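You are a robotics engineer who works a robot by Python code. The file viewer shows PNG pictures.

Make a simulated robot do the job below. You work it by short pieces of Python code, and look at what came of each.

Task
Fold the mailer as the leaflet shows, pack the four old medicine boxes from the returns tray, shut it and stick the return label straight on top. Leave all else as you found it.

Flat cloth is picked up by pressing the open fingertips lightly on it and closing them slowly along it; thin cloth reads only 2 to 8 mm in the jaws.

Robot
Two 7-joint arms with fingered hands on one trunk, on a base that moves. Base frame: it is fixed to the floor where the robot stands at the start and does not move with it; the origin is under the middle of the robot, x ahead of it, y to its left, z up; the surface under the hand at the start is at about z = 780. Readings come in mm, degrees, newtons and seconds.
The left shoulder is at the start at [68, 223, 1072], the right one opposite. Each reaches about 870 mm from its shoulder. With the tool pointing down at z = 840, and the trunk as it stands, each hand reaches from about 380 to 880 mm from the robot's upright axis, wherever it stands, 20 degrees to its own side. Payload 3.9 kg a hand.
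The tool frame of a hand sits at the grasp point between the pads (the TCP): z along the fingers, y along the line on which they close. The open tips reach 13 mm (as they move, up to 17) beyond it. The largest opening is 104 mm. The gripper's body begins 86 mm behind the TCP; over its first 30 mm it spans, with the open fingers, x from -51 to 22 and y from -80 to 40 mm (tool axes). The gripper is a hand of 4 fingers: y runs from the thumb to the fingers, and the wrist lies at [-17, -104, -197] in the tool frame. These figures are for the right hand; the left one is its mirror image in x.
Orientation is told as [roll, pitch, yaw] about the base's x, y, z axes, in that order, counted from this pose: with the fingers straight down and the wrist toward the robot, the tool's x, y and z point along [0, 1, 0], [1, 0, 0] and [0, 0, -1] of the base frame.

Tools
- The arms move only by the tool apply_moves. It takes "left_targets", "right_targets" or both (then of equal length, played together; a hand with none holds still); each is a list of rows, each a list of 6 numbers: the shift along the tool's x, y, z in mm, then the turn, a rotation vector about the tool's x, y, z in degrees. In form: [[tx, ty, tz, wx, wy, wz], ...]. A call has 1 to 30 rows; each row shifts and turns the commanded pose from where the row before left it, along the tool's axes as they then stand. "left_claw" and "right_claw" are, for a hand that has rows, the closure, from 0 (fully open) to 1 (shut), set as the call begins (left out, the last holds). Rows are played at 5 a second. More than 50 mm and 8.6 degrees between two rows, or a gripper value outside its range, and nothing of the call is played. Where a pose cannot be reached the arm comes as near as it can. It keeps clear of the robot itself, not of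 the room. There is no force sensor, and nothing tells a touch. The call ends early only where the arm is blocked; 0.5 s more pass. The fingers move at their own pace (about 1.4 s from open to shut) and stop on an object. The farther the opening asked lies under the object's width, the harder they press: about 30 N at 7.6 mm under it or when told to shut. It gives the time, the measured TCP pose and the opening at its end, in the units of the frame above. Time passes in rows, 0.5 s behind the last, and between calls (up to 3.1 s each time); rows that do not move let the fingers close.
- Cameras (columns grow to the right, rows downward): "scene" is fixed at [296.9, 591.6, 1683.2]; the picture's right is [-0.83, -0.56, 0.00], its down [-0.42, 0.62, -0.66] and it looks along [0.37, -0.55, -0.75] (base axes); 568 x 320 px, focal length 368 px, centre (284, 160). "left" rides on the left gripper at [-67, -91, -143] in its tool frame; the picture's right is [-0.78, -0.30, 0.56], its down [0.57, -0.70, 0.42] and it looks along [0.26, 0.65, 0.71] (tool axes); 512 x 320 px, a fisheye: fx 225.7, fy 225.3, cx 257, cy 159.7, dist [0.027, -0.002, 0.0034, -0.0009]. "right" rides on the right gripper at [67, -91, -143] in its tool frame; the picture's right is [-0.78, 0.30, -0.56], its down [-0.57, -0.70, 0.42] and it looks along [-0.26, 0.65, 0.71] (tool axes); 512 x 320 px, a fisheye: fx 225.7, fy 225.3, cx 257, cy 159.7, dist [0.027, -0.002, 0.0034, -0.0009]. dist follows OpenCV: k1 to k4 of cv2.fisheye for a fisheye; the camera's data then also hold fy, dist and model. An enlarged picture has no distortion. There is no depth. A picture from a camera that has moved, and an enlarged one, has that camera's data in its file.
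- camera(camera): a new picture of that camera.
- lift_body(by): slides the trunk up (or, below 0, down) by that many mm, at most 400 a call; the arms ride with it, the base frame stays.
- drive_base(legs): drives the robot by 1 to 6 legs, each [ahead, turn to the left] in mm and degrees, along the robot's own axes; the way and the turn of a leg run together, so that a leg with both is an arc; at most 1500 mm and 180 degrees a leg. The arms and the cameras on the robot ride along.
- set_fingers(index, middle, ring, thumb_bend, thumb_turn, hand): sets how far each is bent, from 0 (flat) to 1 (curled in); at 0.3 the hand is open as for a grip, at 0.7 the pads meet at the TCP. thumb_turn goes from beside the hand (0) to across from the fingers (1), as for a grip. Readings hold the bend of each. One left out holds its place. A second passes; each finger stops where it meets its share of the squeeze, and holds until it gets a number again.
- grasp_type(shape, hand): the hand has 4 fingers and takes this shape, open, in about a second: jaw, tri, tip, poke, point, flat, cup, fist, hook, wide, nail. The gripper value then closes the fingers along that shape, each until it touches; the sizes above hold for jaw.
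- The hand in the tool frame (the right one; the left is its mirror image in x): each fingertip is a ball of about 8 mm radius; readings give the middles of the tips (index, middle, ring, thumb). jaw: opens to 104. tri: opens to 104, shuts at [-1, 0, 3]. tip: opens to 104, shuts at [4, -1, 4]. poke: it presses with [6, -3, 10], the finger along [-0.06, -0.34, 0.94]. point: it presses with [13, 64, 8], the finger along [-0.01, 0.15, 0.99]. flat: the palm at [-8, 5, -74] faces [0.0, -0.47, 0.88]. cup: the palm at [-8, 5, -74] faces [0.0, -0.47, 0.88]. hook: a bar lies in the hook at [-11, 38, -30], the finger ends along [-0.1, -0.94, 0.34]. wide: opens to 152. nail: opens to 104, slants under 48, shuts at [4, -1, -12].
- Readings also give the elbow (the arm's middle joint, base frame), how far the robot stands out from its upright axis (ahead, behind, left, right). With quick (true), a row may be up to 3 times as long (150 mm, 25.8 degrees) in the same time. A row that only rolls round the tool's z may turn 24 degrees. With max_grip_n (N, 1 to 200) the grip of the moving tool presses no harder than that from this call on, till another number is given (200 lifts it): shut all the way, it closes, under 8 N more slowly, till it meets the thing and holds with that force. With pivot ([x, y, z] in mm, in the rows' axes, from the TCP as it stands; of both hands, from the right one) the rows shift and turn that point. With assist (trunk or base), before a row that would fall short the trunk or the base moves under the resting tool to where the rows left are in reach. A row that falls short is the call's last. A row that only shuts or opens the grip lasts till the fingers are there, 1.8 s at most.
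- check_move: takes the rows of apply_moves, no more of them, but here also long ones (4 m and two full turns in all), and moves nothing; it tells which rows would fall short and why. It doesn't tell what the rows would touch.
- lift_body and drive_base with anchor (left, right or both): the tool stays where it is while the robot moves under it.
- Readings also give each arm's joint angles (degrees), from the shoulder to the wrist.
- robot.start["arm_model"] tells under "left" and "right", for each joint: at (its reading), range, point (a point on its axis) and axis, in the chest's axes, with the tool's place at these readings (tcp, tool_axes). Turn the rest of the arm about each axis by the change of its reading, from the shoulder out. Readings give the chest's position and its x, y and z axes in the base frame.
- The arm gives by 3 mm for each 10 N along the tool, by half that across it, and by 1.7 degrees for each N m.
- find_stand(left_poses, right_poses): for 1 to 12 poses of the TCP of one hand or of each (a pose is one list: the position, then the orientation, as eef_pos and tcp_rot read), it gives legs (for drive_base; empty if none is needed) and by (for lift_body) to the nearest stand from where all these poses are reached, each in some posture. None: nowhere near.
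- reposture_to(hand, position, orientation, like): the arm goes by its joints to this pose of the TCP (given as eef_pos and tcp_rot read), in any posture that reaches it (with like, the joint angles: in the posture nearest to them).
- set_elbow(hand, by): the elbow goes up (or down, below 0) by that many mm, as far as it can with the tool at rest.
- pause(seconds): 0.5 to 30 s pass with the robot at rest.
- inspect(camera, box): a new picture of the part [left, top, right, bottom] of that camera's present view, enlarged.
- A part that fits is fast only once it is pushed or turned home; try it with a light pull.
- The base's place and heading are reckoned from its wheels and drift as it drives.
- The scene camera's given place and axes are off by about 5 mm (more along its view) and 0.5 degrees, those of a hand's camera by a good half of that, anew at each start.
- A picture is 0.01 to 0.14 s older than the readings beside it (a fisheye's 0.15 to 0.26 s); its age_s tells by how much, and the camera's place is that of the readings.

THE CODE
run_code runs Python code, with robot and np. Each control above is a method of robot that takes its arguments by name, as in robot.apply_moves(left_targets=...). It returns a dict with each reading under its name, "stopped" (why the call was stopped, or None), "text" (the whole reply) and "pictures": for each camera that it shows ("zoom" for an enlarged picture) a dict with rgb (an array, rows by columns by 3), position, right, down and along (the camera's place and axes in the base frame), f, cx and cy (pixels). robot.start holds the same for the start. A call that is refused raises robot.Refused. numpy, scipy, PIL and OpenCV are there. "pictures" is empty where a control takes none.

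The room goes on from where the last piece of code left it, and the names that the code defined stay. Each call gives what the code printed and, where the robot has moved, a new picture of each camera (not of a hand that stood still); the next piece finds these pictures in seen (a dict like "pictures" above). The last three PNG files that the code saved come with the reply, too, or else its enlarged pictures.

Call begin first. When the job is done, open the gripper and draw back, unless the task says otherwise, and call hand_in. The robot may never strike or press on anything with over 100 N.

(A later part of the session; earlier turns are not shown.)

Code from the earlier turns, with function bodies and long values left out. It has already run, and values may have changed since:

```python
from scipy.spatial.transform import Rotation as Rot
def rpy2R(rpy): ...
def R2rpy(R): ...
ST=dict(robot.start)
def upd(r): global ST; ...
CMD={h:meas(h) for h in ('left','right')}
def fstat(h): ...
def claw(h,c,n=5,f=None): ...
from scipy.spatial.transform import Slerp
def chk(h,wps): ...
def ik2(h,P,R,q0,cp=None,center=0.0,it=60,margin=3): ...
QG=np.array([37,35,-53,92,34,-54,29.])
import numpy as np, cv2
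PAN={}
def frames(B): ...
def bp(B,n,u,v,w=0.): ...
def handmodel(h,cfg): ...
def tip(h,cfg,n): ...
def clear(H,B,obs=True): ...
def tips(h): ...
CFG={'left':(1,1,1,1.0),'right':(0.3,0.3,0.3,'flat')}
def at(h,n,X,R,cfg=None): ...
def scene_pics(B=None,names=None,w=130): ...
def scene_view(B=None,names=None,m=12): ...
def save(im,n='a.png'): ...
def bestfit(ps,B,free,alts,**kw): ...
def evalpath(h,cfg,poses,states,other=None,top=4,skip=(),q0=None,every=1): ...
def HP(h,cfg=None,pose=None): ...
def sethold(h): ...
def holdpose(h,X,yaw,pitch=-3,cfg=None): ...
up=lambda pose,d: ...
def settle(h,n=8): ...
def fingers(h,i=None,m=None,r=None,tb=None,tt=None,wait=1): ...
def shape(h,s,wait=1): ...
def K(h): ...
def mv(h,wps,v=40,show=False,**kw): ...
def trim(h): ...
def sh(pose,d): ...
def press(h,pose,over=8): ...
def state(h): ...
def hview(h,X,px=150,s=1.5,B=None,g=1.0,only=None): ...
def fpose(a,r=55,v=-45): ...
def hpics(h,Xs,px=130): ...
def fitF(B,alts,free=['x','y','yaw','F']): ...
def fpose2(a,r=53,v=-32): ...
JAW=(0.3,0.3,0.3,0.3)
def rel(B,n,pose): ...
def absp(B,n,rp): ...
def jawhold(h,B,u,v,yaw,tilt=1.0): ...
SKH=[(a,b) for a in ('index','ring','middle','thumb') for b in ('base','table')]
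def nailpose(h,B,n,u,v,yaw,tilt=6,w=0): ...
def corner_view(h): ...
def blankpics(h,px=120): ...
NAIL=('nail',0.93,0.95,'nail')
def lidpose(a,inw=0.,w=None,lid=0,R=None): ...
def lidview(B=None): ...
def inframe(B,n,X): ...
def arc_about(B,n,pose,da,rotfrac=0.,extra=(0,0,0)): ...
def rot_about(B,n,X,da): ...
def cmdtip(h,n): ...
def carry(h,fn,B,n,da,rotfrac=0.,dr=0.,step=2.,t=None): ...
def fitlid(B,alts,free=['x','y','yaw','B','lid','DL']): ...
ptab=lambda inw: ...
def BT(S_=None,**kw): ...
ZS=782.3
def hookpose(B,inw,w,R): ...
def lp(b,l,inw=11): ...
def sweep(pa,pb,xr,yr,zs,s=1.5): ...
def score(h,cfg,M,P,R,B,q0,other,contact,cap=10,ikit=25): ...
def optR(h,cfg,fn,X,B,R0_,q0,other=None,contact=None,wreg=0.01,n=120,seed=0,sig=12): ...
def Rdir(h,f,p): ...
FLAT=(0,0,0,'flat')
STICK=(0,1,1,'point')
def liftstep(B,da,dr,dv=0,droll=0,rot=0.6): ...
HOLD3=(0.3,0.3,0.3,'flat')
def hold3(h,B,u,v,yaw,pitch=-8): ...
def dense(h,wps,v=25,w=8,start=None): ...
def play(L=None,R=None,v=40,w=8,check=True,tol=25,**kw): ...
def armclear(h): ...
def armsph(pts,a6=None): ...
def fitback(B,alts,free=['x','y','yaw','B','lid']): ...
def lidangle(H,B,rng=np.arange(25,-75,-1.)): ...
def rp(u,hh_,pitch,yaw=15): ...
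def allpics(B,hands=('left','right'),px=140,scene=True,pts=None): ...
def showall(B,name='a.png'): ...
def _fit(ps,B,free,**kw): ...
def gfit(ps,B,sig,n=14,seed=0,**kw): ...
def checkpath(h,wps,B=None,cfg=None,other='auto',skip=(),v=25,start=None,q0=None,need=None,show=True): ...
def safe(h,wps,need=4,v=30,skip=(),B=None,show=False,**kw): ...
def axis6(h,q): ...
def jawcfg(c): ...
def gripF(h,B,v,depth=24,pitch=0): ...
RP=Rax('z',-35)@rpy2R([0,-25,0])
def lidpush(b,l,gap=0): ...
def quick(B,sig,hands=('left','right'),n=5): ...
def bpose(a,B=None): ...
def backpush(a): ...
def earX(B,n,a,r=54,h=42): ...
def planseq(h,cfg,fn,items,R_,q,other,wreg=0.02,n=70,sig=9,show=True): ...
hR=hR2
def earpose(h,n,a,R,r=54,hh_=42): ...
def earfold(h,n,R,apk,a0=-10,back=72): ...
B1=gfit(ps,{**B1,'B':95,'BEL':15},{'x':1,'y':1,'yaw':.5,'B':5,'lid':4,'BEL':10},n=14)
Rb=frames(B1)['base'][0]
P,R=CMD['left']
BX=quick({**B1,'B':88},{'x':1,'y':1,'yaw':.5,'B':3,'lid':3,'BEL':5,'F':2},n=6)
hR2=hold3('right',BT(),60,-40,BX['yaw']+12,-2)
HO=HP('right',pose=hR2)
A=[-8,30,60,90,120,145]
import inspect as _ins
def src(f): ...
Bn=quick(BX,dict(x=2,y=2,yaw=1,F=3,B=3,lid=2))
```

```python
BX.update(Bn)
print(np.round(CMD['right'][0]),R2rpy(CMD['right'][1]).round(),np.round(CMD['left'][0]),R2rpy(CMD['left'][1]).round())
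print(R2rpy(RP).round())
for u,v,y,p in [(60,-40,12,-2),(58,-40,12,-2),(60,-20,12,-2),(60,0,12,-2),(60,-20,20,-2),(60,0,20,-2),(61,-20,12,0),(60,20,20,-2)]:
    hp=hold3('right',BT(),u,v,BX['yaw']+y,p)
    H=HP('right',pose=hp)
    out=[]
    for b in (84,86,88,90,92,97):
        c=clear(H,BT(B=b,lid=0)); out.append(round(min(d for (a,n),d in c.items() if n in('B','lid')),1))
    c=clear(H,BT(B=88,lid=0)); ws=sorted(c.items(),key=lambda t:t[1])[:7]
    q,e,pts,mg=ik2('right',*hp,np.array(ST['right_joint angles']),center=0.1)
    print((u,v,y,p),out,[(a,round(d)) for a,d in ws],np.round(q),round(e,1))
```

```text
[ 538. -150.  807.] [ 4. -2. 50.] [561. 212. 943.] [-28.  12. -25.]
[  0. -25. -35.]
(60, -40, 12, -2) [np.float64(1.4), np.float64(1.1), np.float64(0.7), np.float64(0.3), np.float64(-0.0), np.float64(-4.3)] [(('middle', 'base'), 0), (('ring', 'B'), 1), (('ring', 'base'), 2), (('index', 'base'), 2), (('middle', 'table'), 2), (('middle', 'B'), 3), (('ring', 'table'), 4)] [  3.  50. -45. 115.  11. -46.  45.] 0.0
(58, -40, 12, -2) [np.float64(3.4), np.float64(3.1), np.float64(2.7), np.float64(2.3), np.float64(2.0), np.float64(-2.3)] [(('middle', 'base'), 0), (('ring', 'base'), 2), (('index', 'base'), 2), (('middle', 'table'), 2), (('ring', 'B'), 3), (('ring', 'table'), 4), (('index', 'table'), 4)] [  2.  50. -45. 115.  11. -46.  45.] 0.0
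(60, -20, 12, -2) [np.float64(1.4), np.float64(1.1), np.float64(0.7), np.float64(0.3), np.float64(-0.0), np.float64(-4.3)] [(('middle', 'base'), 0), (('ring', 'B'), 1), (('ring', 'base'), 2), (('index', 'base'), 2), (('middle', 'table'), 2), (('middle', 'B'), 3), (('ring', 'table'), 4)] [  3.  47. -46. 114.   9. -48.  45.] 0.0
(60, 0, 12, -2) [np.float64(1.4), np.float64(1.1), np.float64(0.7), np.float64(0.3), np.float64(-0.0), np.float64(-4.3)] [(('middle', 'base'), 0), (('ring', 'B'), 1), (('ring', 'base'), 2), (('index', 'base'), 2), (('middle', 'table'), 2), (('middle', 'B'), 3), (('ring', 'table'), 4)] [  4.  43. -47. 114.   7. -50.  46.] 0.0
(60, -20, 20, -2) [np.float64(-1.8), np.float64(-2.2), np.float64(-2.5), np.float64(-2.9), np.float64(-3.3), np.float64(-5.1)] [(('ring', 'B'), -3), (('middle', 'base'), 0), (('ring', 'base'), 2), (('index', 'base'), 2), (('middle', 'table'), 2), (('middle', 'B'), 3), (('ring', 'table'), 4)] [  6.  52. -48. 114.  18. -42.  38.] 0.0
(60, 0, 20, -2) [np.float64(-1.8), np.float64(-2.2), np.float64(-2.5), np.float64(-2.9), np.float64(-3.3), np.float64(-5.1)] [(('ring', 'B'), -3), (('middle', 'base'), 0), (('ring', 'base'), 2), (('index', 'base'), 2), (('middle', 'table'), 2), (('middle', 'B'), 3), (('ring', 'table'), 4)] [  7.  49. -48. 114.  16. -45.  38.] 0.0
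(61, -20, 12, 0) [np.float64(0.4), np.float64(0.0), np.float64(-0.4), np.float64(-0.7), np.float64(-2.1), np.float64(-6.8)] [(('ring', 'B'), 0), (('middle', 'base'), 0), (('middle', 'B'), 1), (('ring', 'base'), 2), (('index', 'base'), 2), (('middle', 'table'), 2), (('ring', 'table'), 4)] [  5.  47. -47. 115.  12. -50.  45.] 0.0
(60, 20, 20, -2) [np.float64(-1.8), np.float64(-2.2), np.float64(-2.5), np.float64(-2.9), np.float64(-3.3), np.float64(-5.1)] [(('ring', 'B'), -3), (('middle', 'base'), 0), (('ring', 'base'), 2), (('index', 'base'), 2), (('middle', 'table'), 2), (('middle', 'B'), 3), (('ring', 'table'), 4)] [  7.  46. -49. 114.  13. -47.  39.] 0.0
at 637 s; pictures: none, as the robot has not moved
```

```python
def touchB(H,B=None,names=('B','lid')):
    B=B or BT()
    for b in np.arange(110,55,-0.5):
        c=clear(H,{**B,'B':b,'lid':0}); w=min((d,a) for (a,n),d in c.items() if n in names)
        if w[0]>0: return b,w[1]
    return None
for y in (0,6,12):
  for p in (-2,2,6,10,14,18):
    hp=hold3('right',BT(),57,0,BX['yaw']+y,p); H=HP('right',pose=hp)
    q,e,pts,mg=ik2('right',*hp,np.array(ST['right_joint angles']),center=0.1)
    c=clear(H,BT(B=70)); ws=sorted([(round(d),a) for a,d in c.items() if a[1] not in('base','table','B','lid')])[:3]
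    print(y,p,touchB(H),np.round(q),round(e,1),round(mg),np.round([H[f][-1,2]-8-ZS for f in('index','middle','ring')],1),ws)
```

```text
0 -2 (np.float64(96.0), 'middle') [ -0.  34. -45. 113.  -5. -59.  54.] 0.0 31 [ 1.8 -0.3  1.7] [(41, ('palm', 'F')), (42, ('wrist', 'F')), (45, ('thumb', 'F'))]
0 2 (np.float64(92.5), 'middle') [  4.  36. -46. 113.   1. -63.  54.] 0.0 31 [ 1.9 -0.3  1.7] [(51, ('palm', 'F')), (52, ('wrist', 'F')), (55, ('thumb', 'F'))]
0 6 (np.float64(89.5), 'middle') [  8.  38. -48. 114.   8. -67.  55.] 0.0 30 [ 1.9 -0.3  1.7] [(59, ('thumb', 'DL')), (61, ('palm', 'F')), (63, ('wrist', 'F'))]
0 10 (np.float64(86.0), 'middle') [ 13.  41. -50. 114.  15. -70.  57.] 0.0 30 [ 2.  -0.4  1.7] [(57, ('thumb', 'DL')), (62, ('thumb', 'BEL')), (71, ('palm', 'F'))]
0 14 (np.float64(82.5), 'middle') [ 18.  43. -53. 113.  22. -72.  58.] 0.0 31 [ 2.  -0.4  1.7] [(55, ('thumb', 'DL')), (61, ('thumb', 'BEL')), (78, ('ring', 'DR'))]
0 18 (np.float64(79.0), 'middle') [ 24.  45. -55. 112.  30. -73.  60.] 0.0 32 [ 2.  -0.4  1.6] [(54, ('thumb', 'DL')), (60, ('thumb', 'BEL')), (77, ('ring', 'DR'))]
6 -2 (np.float64(95.5), 'middle') [  1.  39. -46. 114.   0. -54.  50.] 0.0 30 [ 1.8 -0.3  1.7] [(42, ('palm', 'F')), (43, ('wrist', 'F')), (44, ('thumb', 'F'))]
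6 2 (np.float64(92.5), 'middle') [  5.  41. -47. 114.   7. -59.  50.] 0.0 30 [ 1.9 -0.3  1.7] [(52, ('palm', 'F')), (53, ('wrist', 'F')), (54, ('thumb', 'F'))]
6 6 (np.float64(89.0), 'middle') [ 10.  43. -49. 115.  13. -63.  51.] 0.0 29 [ 1.9 -0.3  1.7] [(62, ('thumb', 'DL')), (63, ('palm', 'F')), (63, ('thumb', 'F'))]
6 10 (np.float64(85.5), 'middle') [ 15.  44. -51. 115.  19. -66.  52.] 0.0 29 [ 2.  -0.4  1.7] [(60, ('thumb', 'DL')), (64, ('thumb', 'BEL')), (72, ('thumb', 'F'))]
6 14 (np.float64(82.5), 'middle') [ 20.  46. -54. 114.  26. -68.  53.] 0.0 30 [ 2.  -0.4  1.7] [(57, ('thumb', 'DL')), (62, ('thumb', 'BEL')), (77, ('ring', 'DR'))]
6 18 (np.float64(78.5), 'middle') [ 25.  48. -56. 113.  33. -70.  54.] 0.0 31 [ 2.  -0.4  1.6] [(55, ('thumb', 'DL')), (60, ('thumb', 'BEL')), (76, ('ring', 'DR'))]
12 -2 (np.float64(95.5), 'middle') [  3.  44. -47. 114.   6. -50.  46.] 0.0 30 [ 1.8 -0.3  1.7] [(43, ('palm', 'F')), (43, ('thumb', 'F')), (43, ('wrist', 'F'))]
12 2 (np.float64(92.0), 'middle') [  7.  45. -49. 115.  12. -55.  46.] 0.0 29 [ 1.9 -0.3  1.7] [(53, ('palm', 'F')), (53, ('thumb', 'F')), (54, ('wrist', 'F'))]
12 6 (np.float64(89.0), 'middle') [ 12.  46. -50. 115.  18. -59.  46.] 0.0 29 [ 1.9 -0.3  1.7] [(62, ('thumb', 'F')), (63, ('palm', 'F')), (64, ('wrist', 'F'))]
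12 10 (np.float64(85.5), 'middle') [ 16.  48. -52. 115.  24. -62.  47.] 0.0 29 [ 2.  -0.4  1.7] [(63, ('thumb', 'DL')), (67, ('thumb', 'BEL')), (71, ('thumb', 'F'))]
12 14 (np.float64(82.0), 'middle') [ 21.  49. -55. 114.  30. -65.  48.] 0.0 30 [ 2.  -0.4  1.7] [(60, ('thumb', 'DL')), (64, ('thumb', 'BEL')), (76, ('ring', 'DR'))]
12 18 (np.float64(78.5), 'middle') [ 26.  50. -57. 113.  36. -68.  48.] 0.0 31 [ 2.  -0.4  1.6] [(58, ('thumb', 'DL')), (62, ('thumb', 'BEL')), (75, ('ring', 'DR'))]
at 637 s; pictures: none, as the robot has not moved
```

```python
hp=hold3('right',BT(),55,-10,BX['yaw']+4,-4)
safe('right',[up(CMD['right'],6),up(hp,20),up(hp,12)],need=1.0,v=20)
trim('right'); mv('right',[up(hp,-10)],v=4,show=True)
print(np.round(tips('right'),1)); fstat('right')
Bn=quick(BX,dict(x=1,y=1,yaw=1,F=2,B=2,lid=2),n=2); showall(Bn)
```

```text
right path: ik 0.0 margin 24 j2 67 hh 239 | middle/lid -1@6 middle/B -0@6 ring/B 4@6 ring/lid 7@5 index/B 9@6 of 7
Traceback (most recent call last):
  File "code110", line 2, in <module>
    safe('right',[up(CMD['right'],6),up(hp,20),up(hp,12)],need=1.0,v=20)
    ~~~~^^^^^^^^^^^^^^^^^^^^^^^^^^^^^^^^^^^^^^^^^^^^^^^^^^^^^^^^^^^^^^^^
  File "code91", line 15, in safe
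    checkpath(h,wps,B=B,skip=skip,need=need,v=15); return mv(h,wps,v=v,show=show,**kw)
    ~~~~~~~~~^^^^^^^^^^^^^^^^^^^^^^^^^^^^^^^^^^^^
  File "code91", line 12, in checkpath
    if need is not None and ((ws and ws[0][1][0]<need) or mh<12 or me>3): raise RuntimeError('path not clear')
                                                                          ^^^^^^^^^^^^^^^^^^^^^^^^^^^^^^^^^^^^
RuntimeError: path not clear
at 637 s; pictures: none, as the robot has not moved
```

```python
hp=hold3('right',BT(),55,-10,BX['yaw']+4,-7)
safe('right',[up(CMD['right'],2),sh(up(hp,16),[-3,0,0]),up(hp,12)],need=1.0,v=20)
trim('right'); mv('right',[up(hp,-10)],v=4,show=True)
print(np.round(tips('right'),1)); fstat('right')
Bn=quick(BX,dict(x=1,y=1,yaw=1,F=2,B=2,lid=2),n=2); showall(Bn)
```

```text
right path: ik 0.0 margin 25 j2 67 hh 242 | middle/B 3@7 middle/lid 3@7 ring/B 6@7 index/B 10@7 ring/lid 11@7 of 7
right at [ 558.1 -114.9  782.2] [ 3.9 -8.3  9.3] err [1.6 0.1 4.9] [ 0.6 -1.2  0.2] q [ -6.  34. -42. 111. -10. -46.  51.]
[[ 612.   -93.8  788.5]
 [ 616.8 -116.4  792. ]
 [ 622.  -140.3  791.2]
 [ 600.2  -69.2  839.3]]
right w 43.5 bend [0.32, 0.32, 0.3, 0.35, 0.0] tips [[12.0, 56.9, 2.8], [-10.8, 58.5, -2.1], [-35.3, 59.6, -2.8], [41.6, 56.7, -46.7]]
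fit {'x': 561.92, 'y': -111.89, 'yaw': 5.17, 'F': 86.19, 'B': 92.54, 'lid': 5.56} med res 0.53 {'T': 30, 'BER': 62, 'IR': 50, 'DR': 41, 'F': 89, 'BEL': 73, 'DL': 40, 'base': 98, 'FEL': 69, 'SL': 22, 'IL': 75, 'FER': 4, 'SR': 9}
at 641 s; pictures: scene, right, a.png
```

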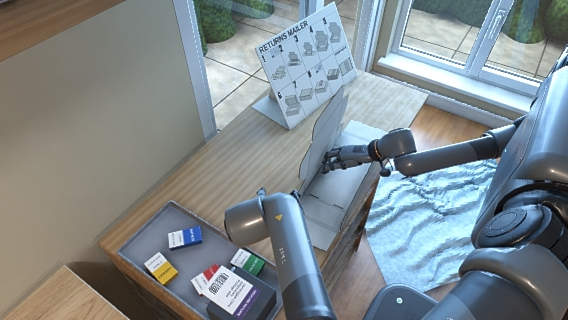

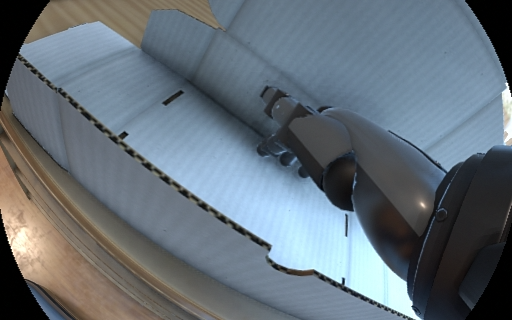

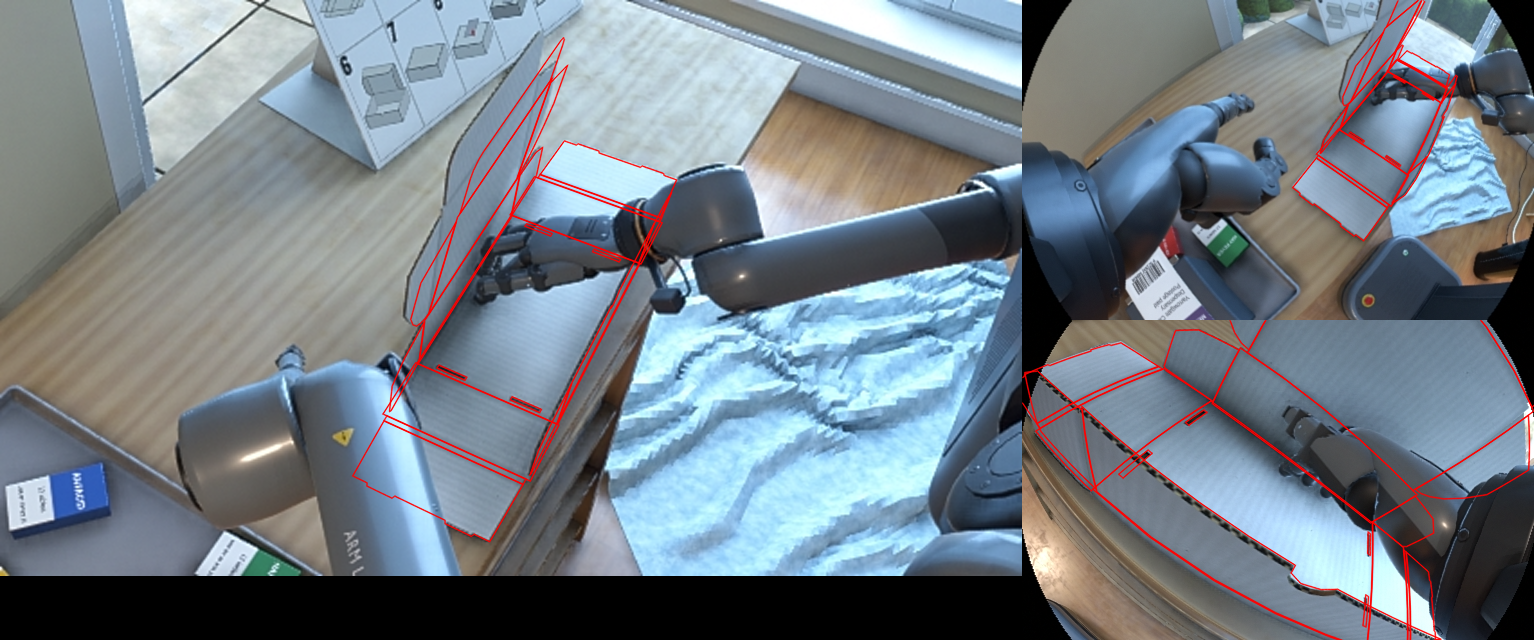

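```python
def fitB(alts,lid=-1.5,hands=('left','right')):
    b0={**BX,'lid':lid,'B':alts[len(alts)//2]}
    ps=allpics(b0,hands=hands)
    best=None
    for a in alts:
        r=_fit(ps,{**b0,'B':a},['x','y','yaw','B'],rng=8)
        if best is None or r[0]>best[0]: best=r
    print(best[2].strip()); return best[1]
Bn=fitB([86,88,90,92,94])
def holdP(p,over=10,u=55,v=-10,y=4): return up(hold3('right',BT(),u,v,BX['yaw']+y,p),-over)
mv('right',[holdP(p) for p in np.arange(-6,3,2)],v=5,w=2,show=True); fstat('right')
Bn=fitB([78,80,82,84,86,88,90]); showall(Bn)
```

```text
fit {'x': 561.8, 'y': -111.99, 'yaw': 5.15, 'B': 93.32} med res 0.50 {'T': 78, 'BER': 112, 'IR': 100, 'DR': 91, 'F': 110, 'BEL': 95, 'DL': 128, 'base': 114, 'FEL': 68, 'SL': 20, 'IL': 73, 'FER': 5, 'SR': 7}
right at [ 558.8 -114.5  790.9] [3.6 0.7 9.5] err [2.  0.5 4.1] [ 0.3 -1.3  0.4] q [  0.  36. -43. 114.   3. -58.  46.]
right w 43.2 bend [0.31, 0.32, 0.3, 0.35, 0.0] tips [[12.0, 56.9, 2.8], [-10.8, 58.5, -2.1], [-35.3, 59.6, -2.8], [41.6, 56.7, -46.7]]
fit {'x': 562.0, 'y': -112.66, 'yaw': 5.15, 'B': 88.22} med res 0.56 {'T': 74, 'BER': 104, 'IR': 73, 'DR': 98, 'F': 126, 'BEL': 96, 'DL': 115, 'base': 133, 'FEL': 69, 'SL': 21, 'IL': 74, 'FER': 29, 'SR': 11}
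at 643 s; pictures: scene, right, a.png
```

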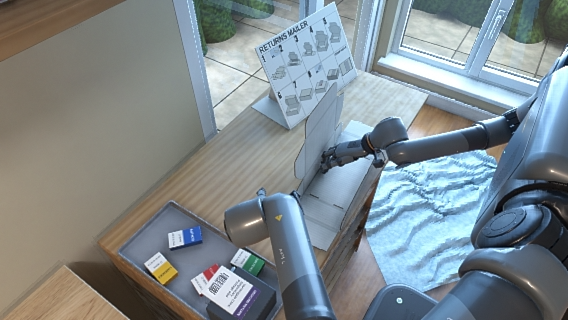

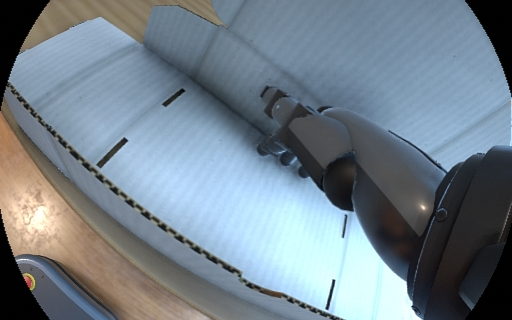

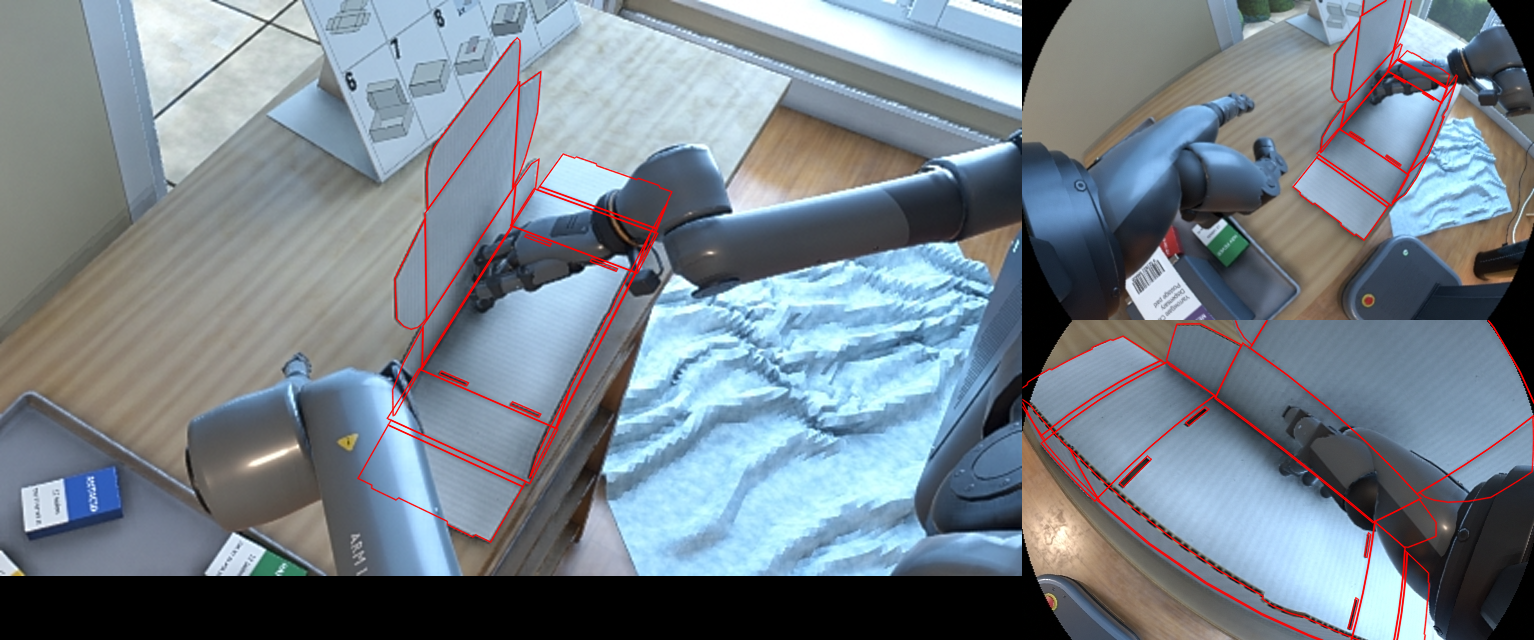

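```python
BX.update(Bn)
mv('right',[holdP(p) for p in np.arange(4,15,2)],v=5,w=2,show=True); fstat('right')
Bn=fitB([72,74,76,78,80,82]); showall(Bn)
```

```text
right at [ 562.5 -115.5  804.4] [ 3.3 12.3  9.5] err [2.9 0.7 5.4] [ 0.1 -1.7  0.4] q [  8.  35. -42. 112.  18. -72.  42.]
right w 43.4 bend [0.32, 0.32, 0.3, 0.35, 0.0] tips [[11.7, 56.0, 4.2], [-10.8, 58.5, -2.1], [-35.3, 59.6, -2.8], [41.6, 56.7, -46.7]]
fit {'x': 562.26, 'y': -111.66, 'yaw': 5.18, 'B': 76.5} med res 0.54 {'T': 61, 'BER': 63, 'IR': 47, 'DR': 90, 'F': 142, 'BEL': 97, 'DL': 94, 'FER': 77, 'SR': 8, 'base': 155, 'FEL': 82, 'SL': 17, 'IL': 81}
at 645 s; pictures: scene, right, a.png
```

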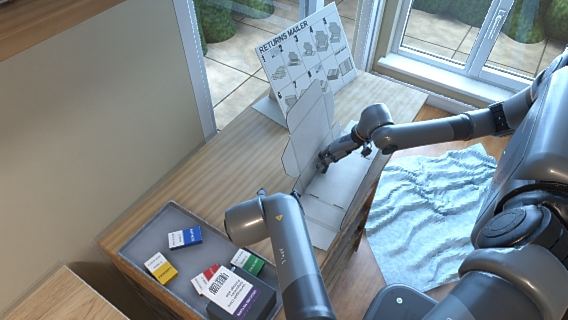

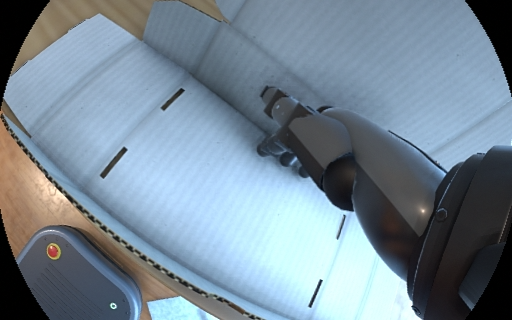

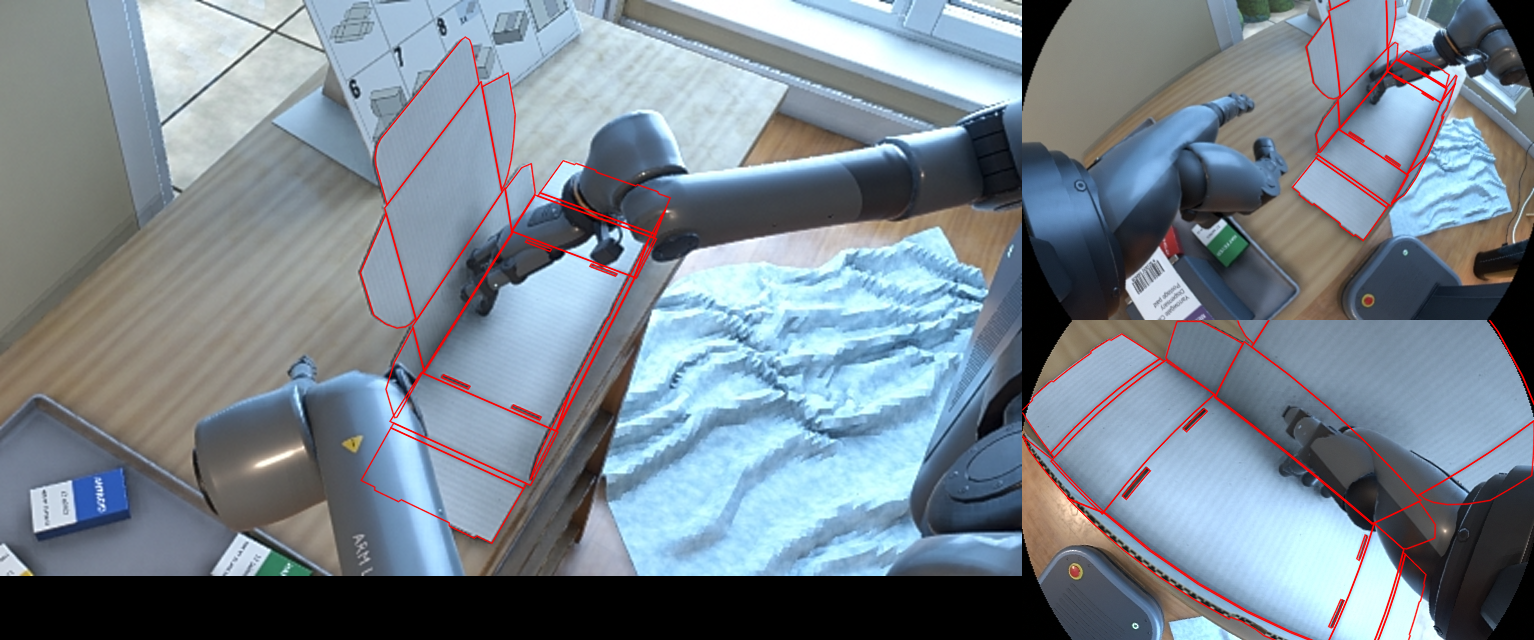

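```python
BX.update(Bn)
mv('right',[holdP(p) for p in np.arange(12,5,-2)],v=5,w=2,show=True)
Bn=fitB([80,82,84,86,88]); BX.update(Bn)
q=np.array(ST['left_joint angles'])
items=[(a,earX(BX,'BEL',a,56,15),BT(BEL=a)) for a in (-12,15,45,75,100,125,145)]
slB=planseq('left',STICK,'index',items,rpy2R([-39,32,-34]),q,HP('right'))
showall(BX)
```

```text
right at [ 559.1 -115.1  795.8] [3.6 4.5 9.5] err [1.3 0.4 4.9] [ 0.3 -1.5  0.3] q [  3.  36. -42. 114.   8. -63.  45.]
fit {'x': 562.11, 'y': -111.68, 'yaw': 5.13, 'B': 82.96} med res 0.52 {'T': 75, 'BER': 93, 'IR': 74, 'DR': 104, 'F': 133, 'BEL': 86, 'DL': 96, 'FER': 52, 'SR': 13, 'base': 141, 'FEL': 81, 'SL': 18, 'IL': 79}
-12 1 [(9.8, 'index', 'BEL'), 123.0, 0.0, 37.0] rpy [-45.  38. -44.] [ 44.  41. -55.  77.  96. -78.  16.]
15 0 [(10.0, 'index_tip', 'BEL'), 120.0, 0.0, 37.0] rpy [-45.  38. -44.] [ 39.  43. -51.  85.  93. -78.  19.]
45 0 [(10.0, 'index_tip', 'BEL'), 109.0, 0.0, 38.0] rpy [-45.  38. -44.] [ 35.  45. -51.  93.  91. -77.  24.]
75 0 [(10.0, 'index_tip', 'BEL'), 90.0, 0.0, 39.0] rpy [-45.  38. -44.] [ 34.  45. -52.  97.  89. -76.  28.]
100 0 [(10.0, 'index_tip', 'BEL'), 69.0, 0.0, 40.0] rpy [-45.  38. -44.] [ 35.  42. -53.  97.  87. -75.  31.]
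125 1 [(9.4, 'index', 'BEL'), 47.0, 0.0, 44.0] rpy [-45.  37. -39.] [ 34.  40. -54.  99.  83. -71.  37.]
145 3 [(9.3, 'index', 'BEL'), 32.0, 0.0, 40.0] rpy [-43.  29. -30.] [ 28.  40. -54. 104.  72. -59.  43.]
at 646 s; pictures: scene, right, a.png
```

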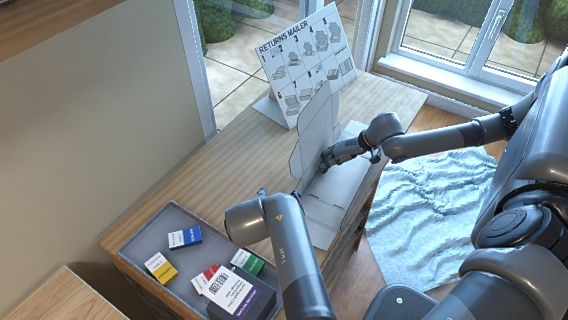

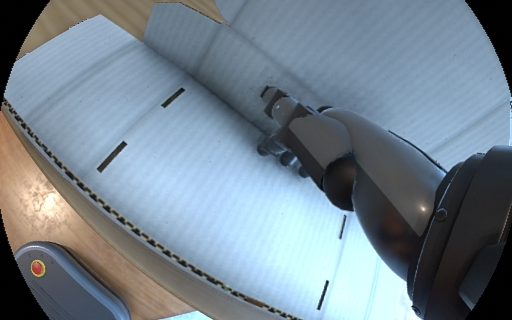

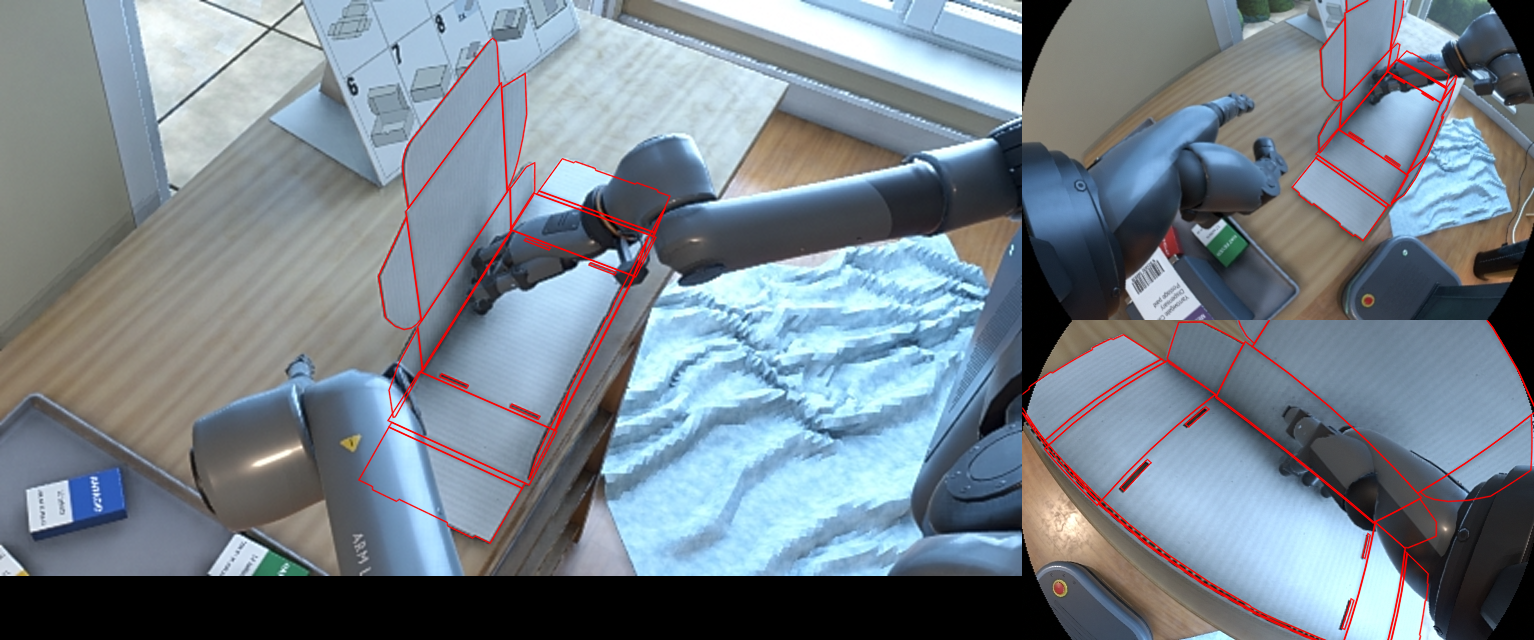

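```python
def ep(h,n,a,sl_,r=56,hh_=15,B=None):
    lo,hi=sl_.times[0],sl_.times[-1]
    return at(h,'index',earX(B or BX,n,a,r,hh_),sl_(np.clip(a,lo,hi)).as_matrix())
p0=ep('left','BEL',-14,slB)
safe('left',[sh(p0,[10,30,110]),sh(p0,[8,12,40]),sh(p0,[3,0,0])],need=3,v=25)
trim('left'); print(np.round(tips('left')[0],1), np.round(earX(BX,'BEL',-14,56,15),1))
mv('left',[ep('left','BEL',a,slB) for a in np.arange(-10,36,5)],v=6,show=True)
Bn=quick({**BX,'BEL':33},dict(x=1,y=1,yaw=1,B=3,BEL=6),n=4); showall(Bn)
```

```text
left path: ik 0.0 margin 27 j2 75 hh 124 | index/table 6@12 thumb/BEL 15@12 index/BEL 17@12 index/SL 19@12 ring/table 26@12 of 12
[648.2  61.8 793.5] [645.2  61.4 793.5]
left at [527.3 118.2 836.1] [-44.8  38.1 -43.8] err [-0.3  0.8 -0.1] [-0.1 -0.3  0.2] q [ 43.  50. -62.  92. 100. -70.  22.]
fit {'x': 563.25, 'y': -111.28, 'yaw': 5.2, 'B': 83.72, 'BEL': 34.06} med res 0.55 {'T': 49, 'BER': 33, 'IR': 27, 'DR': 28, 'F': 106, 'BEL': 80, 'SL': 28, 'DL': 30, 'FER': 35, 'SR': 14, 'base': 102, 'FEL': 78, 'IL': 62}
at 653 s; pictures: scene, left, a.png
```

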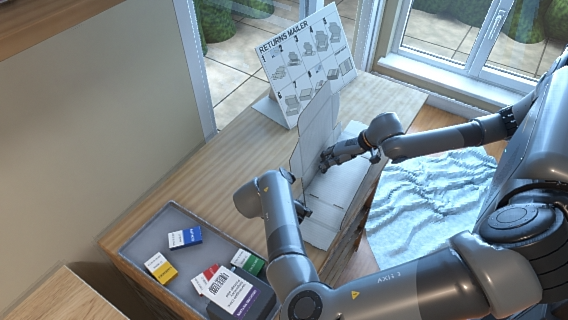

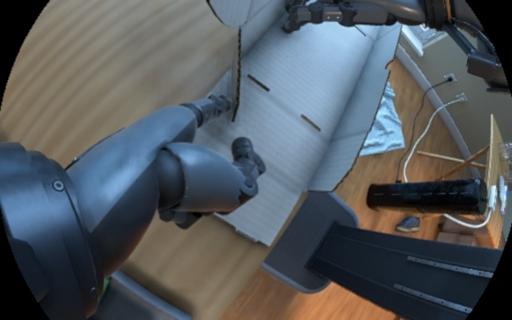

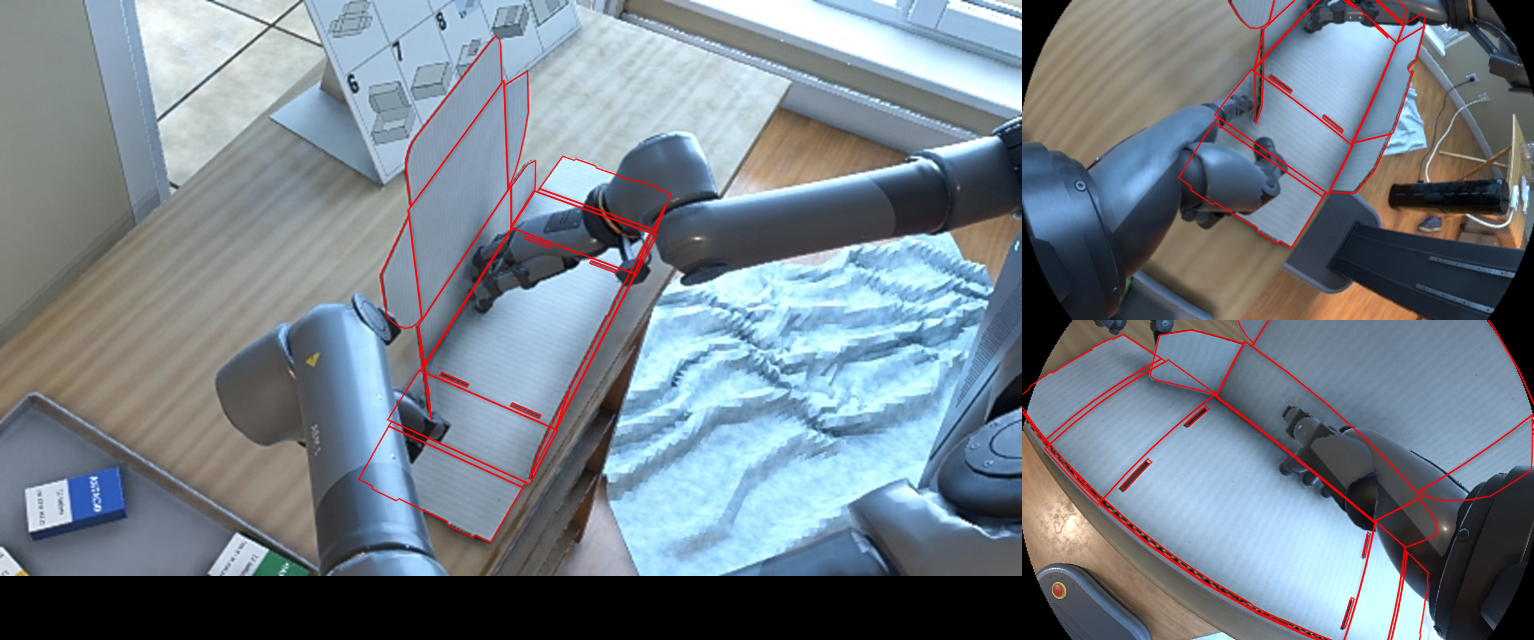

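```python
mv('left',[ep('left','BEL',a,slB) for a in np.arange(40,136,5)],v=8,show=True)
Bn=quick({**BX,'BEL':133},dict(x=1,y=1,yaw=1,B=2,BEL=6),n=4); showall(Bn)
```

```text
left at [504.7  20.7 829.1] [-44.2  33.5 -34.6] err [ 0.1 -0.  -0.2] [0.  0.5 0.2] q [ 41.  46. -66. 103.  87. -56.  42.]
fit {'x': 565.57, 'y': -112.29, 'yaw': 4.27, 'B': 82.45, 'BEL': 140.59} med res 0.62 {'T': 49, 'BER': 29, 'IR': 22, 'DR': 29, 'F': 71, 'DL': 29, 'FER': 22, 'SR': 13, 'FEL': 63, 'SL': 25, 'base': 46, 'BEL': 11, 'IL': 13}
at 657 s; pictures: scene, left, a.png
```

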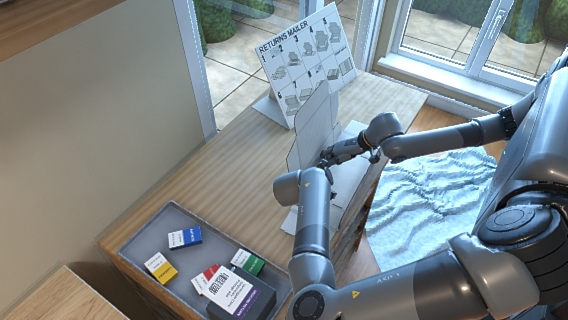

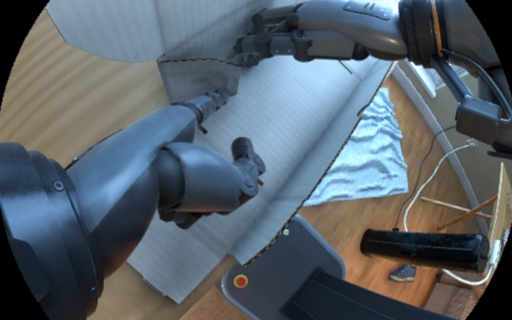

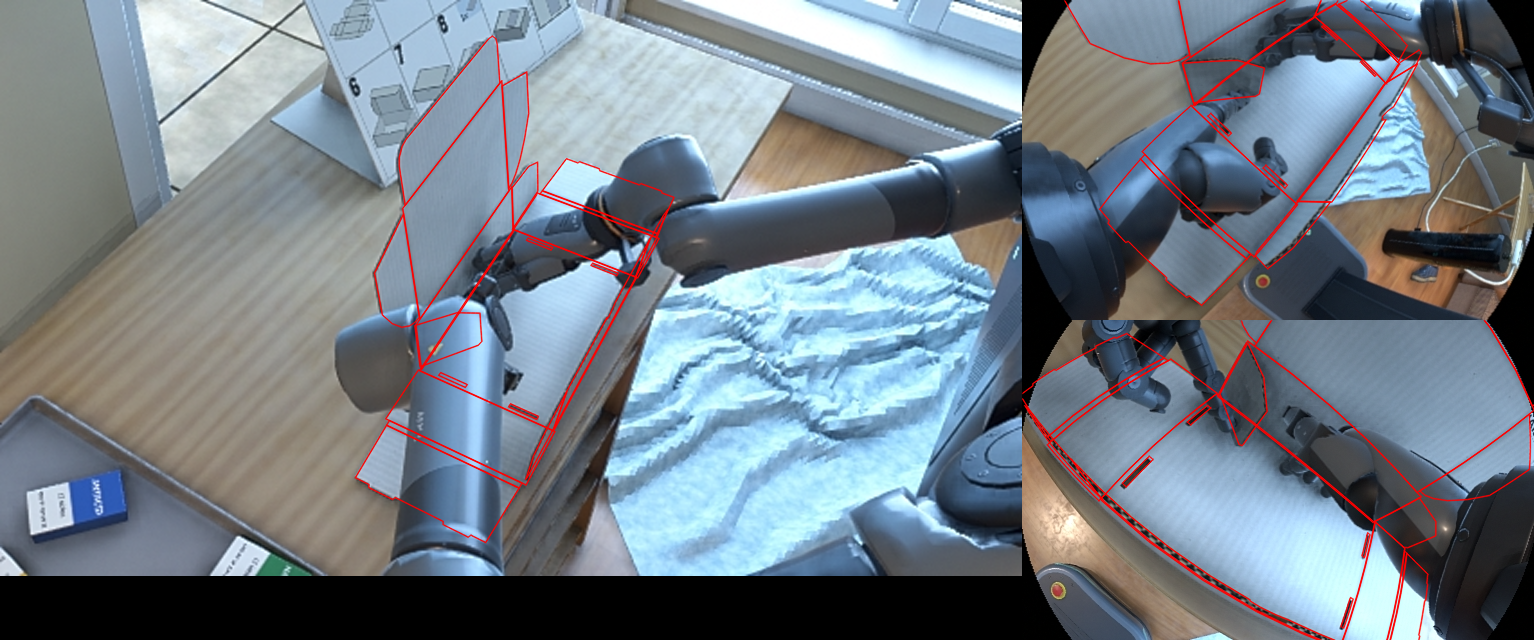

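```python
mv('left',[ep('left','BEL',a,slB) for a in np.arange(130,69,-6)],v=12)
upd(robot.pause(seconds=1.5))
Bn=quick({**BX,'BEL':94},dict(x=1.5,y=1,yaw=1,B=2,BEL=8),n=6); showall(Bn)
```

```text
fit {'x': 565.69, 'y': -112.1, 'yaw': 4.46, 'B': 82.78, 'BEL': 94.05} med res 0.55 {'T': 49, 'BER': 32, 'IR': 28, 'DR': 28, 'F': 104, 'BEL': 98, 'DL': 31, 'FER': 27, 'SR': 12, 'base': 91, 'FEL': 65, 'SL': 38, 'IL': 24}
at 662 s; pictures: scene, left, a.png
```

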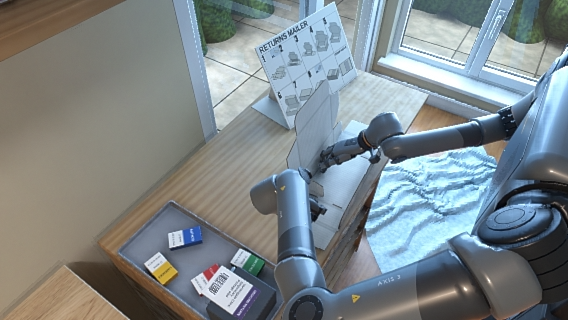

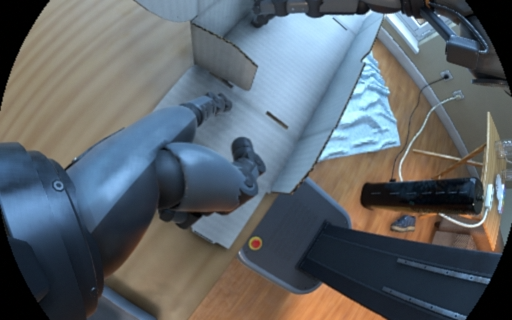

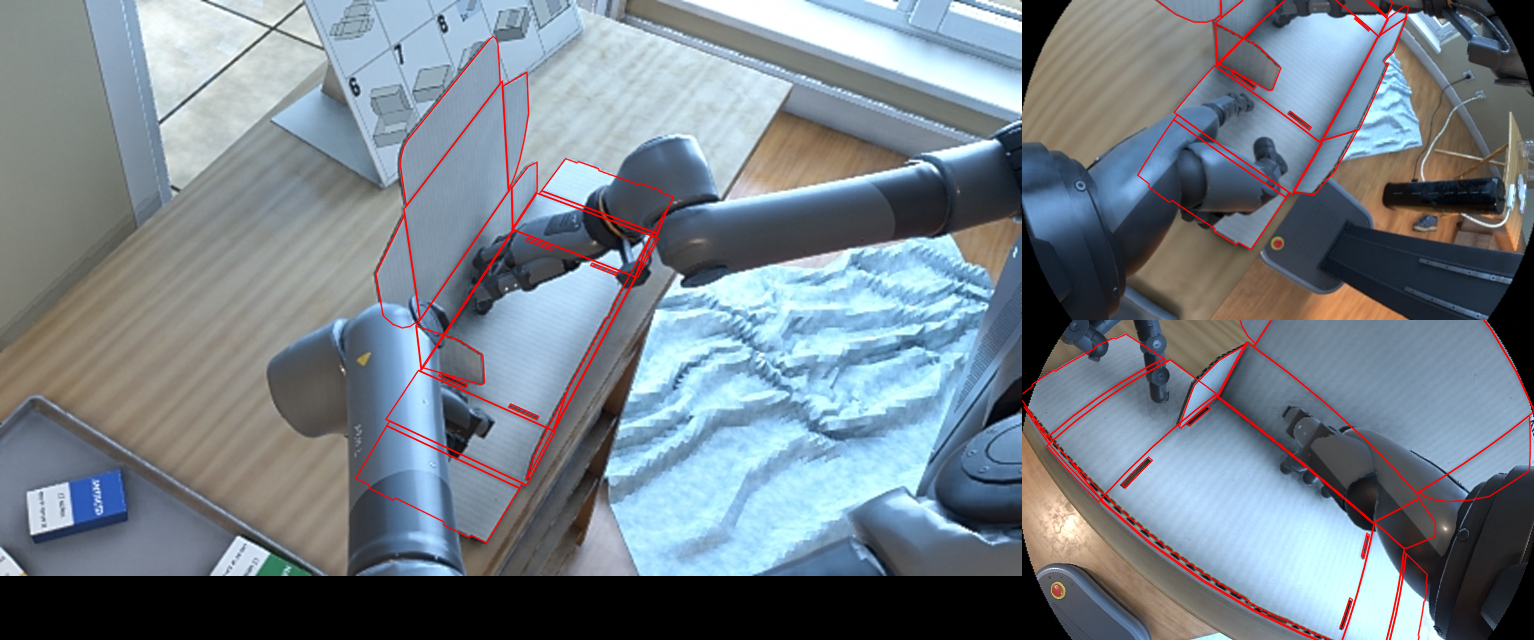

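```python
BX.update(Bn)
q=np.array(ST['left_joint angles'])
items=[(a,earX(BX,'FEL',a,56,15),BT(FEL=a)) for a in (-14,15,45,75,100,120,138)]
slF=planseq('left',STICK,'index',items,rpy2R([-4,4,-66]),q,HP('right'))
p0=ep('left','FEL',-14,slF); c=CMD['left']
w=[sh(c,[0,25,10]),sh(c,[-10,60,90]),sh(p0,[-5,40,100]),sh(p0,[-8,10,30]),sh(p0,[-2,0,0])]
checkpath('left',w,v=15)
```

```text
-14 2 [(9.5, 'index', 'FEL'), 156.0, 0.0, 18.0] rpy [ 14.  -1. -57.] [  2.  65. -69. 126. -15. -35.  36.]
15 0 [(10.0, 'index_tip', 'FEL'), 152.0, 0.0, 20.0] rpy [ 14.  -1. -57.] [  5.  65. -68. 124.  -8. -34.  32.]
45 0 [(10.0, 'index_tip', 'FEL'), 131.0, 0.0, 20.0] rpy [ 15.   2. -59.] [ 14.  63. -69. 124.   5. -38.  23.]
75 0 [(9.9, 'thumb', 'IL'), 104.0, 0.0, 23.0] rpy [ 14.   2. -60.] [ 16.  57. -67. 121.  11. -41.  18.]
100 0 [(10.0, 'index_tip', 'FEL'), 83.0, 0.0, 25.0] rpy [ 14.   2. -60.] [ 16.  52. -66. 119.  11. -45.  16.]
120 1 [(9.4, 'index', 'FEL'), 70.0, 0.0, 27.0] rpy [ 12.   2. -65.] [ 19.  50. -66. 117.  20. -44.   8.]
138 2 [(9.2, 'index', 'FEL'), 63.0, 0.0, 28.0] rpy [  5.   2. -68.] [ 22.  48. -65. 116.  34. -44.   1.]
left path: ik 57.6 margin 3 j2 85 hh 106 | index/table 8@26 index/FEL 14@26 index/SL 17@0 middle/table 24@26 ring/table 25@26 of 26
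at 662 s; pictures: none, as the robot has not moved
```

```python
def viatip(h,X,R): return at(h,'index',X,R)
Rb=CMD['left'][1]; Rf=p0[1]; slx=Slerp([0,1],Rot.from_matrix([Rb,Rf]))
B_=BT()
w=[viatip('left',bp(B_,'base',15,175,30),Rb),viatip('left',bp(B_,'base',0,205,35),slx(0.5).as_matrix()),viatip('left',bp(B_,'base',-30,212,32),Rf),viatip('left',bp(B_,'base',-75,212,25),Rf),viatip('left',bp(B_,'base',-100,200,20),Rf),sh(p0,[-2,0,0])]
checkpath('left',w,v=15); print(chk('left',w)[:300]); print(ST['chest'] if 'chest' in ST else [k for k in ST if 'chest' in k])
```

```text
left path: ik 0.0 margin 16 j2 70 hh 106 | index/table 8@21 index/FEL 14@21 index/SL 15@0 index/IL 15@16 thumb/table 18@13 of 21
every row is in reach
left fingertips at the last pose, as now bent (base frame): [[455.0, 45.0, 795.0], [414.0, 142.0, 830.0], [427.0, 153.0, 839.0], [417.0, 99.0, 794.0]]
['chest position', 'chest axes']
at 662 s; pictures: scene
```

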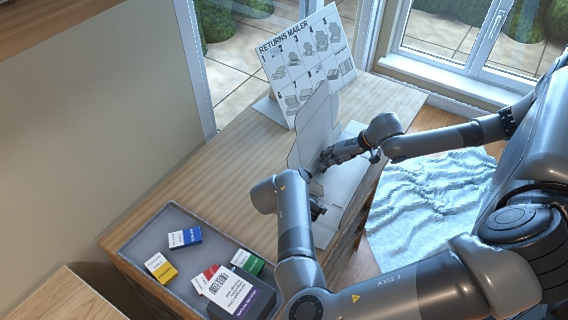

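```python
fstat('left'); print(handmodel('left',STICK)['thumb'][-1])
tt=np.array(ST['left_fingertips'])
for r in ([14,2,-60],[5,2,-62],[0,4,-62],[-4,4,-66],[5,8,-62]):
    R=rpy2R(r); print(r,np.round(((tt-tt[0])@R.T)[:,2]))
    out=[]
    for a in (-14,30,75,110,138):
        P,R=at('left','index',earX(BX,'FEL',a,56,15),R)
        p,q_,info=score('left',STICK,handmodel('left',STICK),P,R,BT(FEL=a),np.array([14,60,-69,124,5,-38,23.]),HP('right'),{'index':2}); out.append((float(info[0][0]),)+info[0][1:]+info[1:])
    print(out)
```

```text
left w 51.0 bend [0.0, 1.0, 1.0, 0.99, 0.87] tips [[-18.1, 95.7, -26.2], [10.9, -6.7, -56.0], [30.0, -9.1, -61.4], [-18.0, 30.1, -26.2]]
[-18.   30.  -27.    8.5]
[14, 2, -60] [ 0. 39. 49.  2.]
[(7.6, 'index', 'FEL', 157, np.float64(0.0), 16), (9.8, 'index_tip', 'FEL', 144, np.float64(0.0), 19), (7.7, 'thumb', 'IL', 105, np.float64(0.0), 24), (8.0, 'thumb', 'SL', 77, np.float64(0.0), 26), (7.2, 'thumb', 'SL', 65, np.float64(0.0), 27)]
[5, 2, -62] [ 0. 36. 43.  2.]
[(5.9, 'index', 'FEL', 158, np.float64(0.0), 16), (10.0, 'index_tip', 'FEL', 144, np.float64(0.0), 20), (8.0, 'thumb', 'IL', 105, np.float64(0.0), 25), (8.2, 'thumb', 'SL', 77, np.float64(0.0), 27), (7.5, 'thumb', 'SL', 65, np.float64(0.0), 27)]
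[0, 4, -62] [ 0. 37. 42.  5.]
[(4.5, 'index', 'FEL', 157, np.float64(0.0), 16), (10.1, 'index', 'FEL', 144, np.float64(0.0), 20), (11.0, 'index_tip', 'FEL', 105, np.float64(0.0), 25), (11.3, 'index_tip', 'FEL', 76, np.float64(0.0), 27), (10.6, 'index', 'FEL', 64, np.float64(0.0), 28)]
[-4, 4, -66] [ 0. 35. 39.  5.]
[(2.2, 'index', 'FEL', 158, np.float64(0.0), 17), (9.4, 'index', 'FEL', 144, np.float64(0.0), 22), (11.0, 'index_tip', 'FEL', 105, np.float64(0.0), 28), (11.2, 'index_tip', 'FEL', 76, np.float64(0.0), 30), (10.8, 'thumb', 'SL', 64, np.float64(0.0), 30)]
[5, 8, -62] [ 0. 46. 53.  9.]
[(5.6, 'index', 'FEL', 153, np.float64(0.0), 14), (10.0, 'index', 'FEL', 144, np.float64(0.0), 18), (11.2, 'index_tip', 'FEL', 105, np.float64(0.0), 23), (11.6, 'index_tip', 'FEL', 75, np.float64(0.0), 26), (9.6, 'index', 'FEL', 63, np.float64(0.0), 26)]
at 662 s; pictures: none, as the robot has not moved
```

```python
slF=Slerp([-14,100,138],Rot.from_matrix([rpy2R([12,5,-59]),rpy2R([10,7,-61]),rpy2R([4,6,-67])]))
p0=ep('left','FEL',-14,slF); Rf=p0[1]; slx=Slerp([0,1],Rot.from_matrix([Rb,Rf]))
w=[viatip('left',bp(B_,'base',15,175,30),Rb),viatip('left',bp(B_,'base',0,205,35),slx(0.5).as_matrix()),viatip('left',bp(B_,'base',-30,212,32),Rf),viatip('left',bp(B_,'base',-75,212,25),Rf),viatip('left',bp(B_,'base',-100,200,20),Rf),sh(p0,[-2,0,0])]
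safe('left',w,need=4,v=20)
trim('left')
mv('left',[ep('left','FEL',a,slF) for a in np.arange(-10,51,5)],v=6,show=True)
Bn=quick({**BX,'FEL':48},dict(x=1,y=1,yaw=1,F=3,FEL=6),n=4); showall(Bn)
```

```text
left path: ik 0.0 margin 12 j2 71 hh 106 | index/table 8@21 index/FEL 14@21 index/SL 15@0 index/IL 15@16 index/RL 22@2 of 21
left at [488.2 138.9 787.3] [ 10.8   6.1 -59.9] err [1.6 2.9 0.6] [-0.1  0.1  0.2] q [ 19.  62. -69. 124.  18. -43.  17.]
fit {'x': 563.95, 'y': -112.29, 'yaw': 4.19, 'F': 86.54, 'FEL': 60.29} med res 0.40 {'T': 46, 'BER': 34, 'IR': 17, 'DR': 28, 'F': 54, 'BEL': 101, 'SL': 48, 'DL': 46, 'FER': 15, 'SR': 16, 'base': 68, 'FEL': 89, 'IL': 59}
at 671 s; pictures: scene, left, a.png
```

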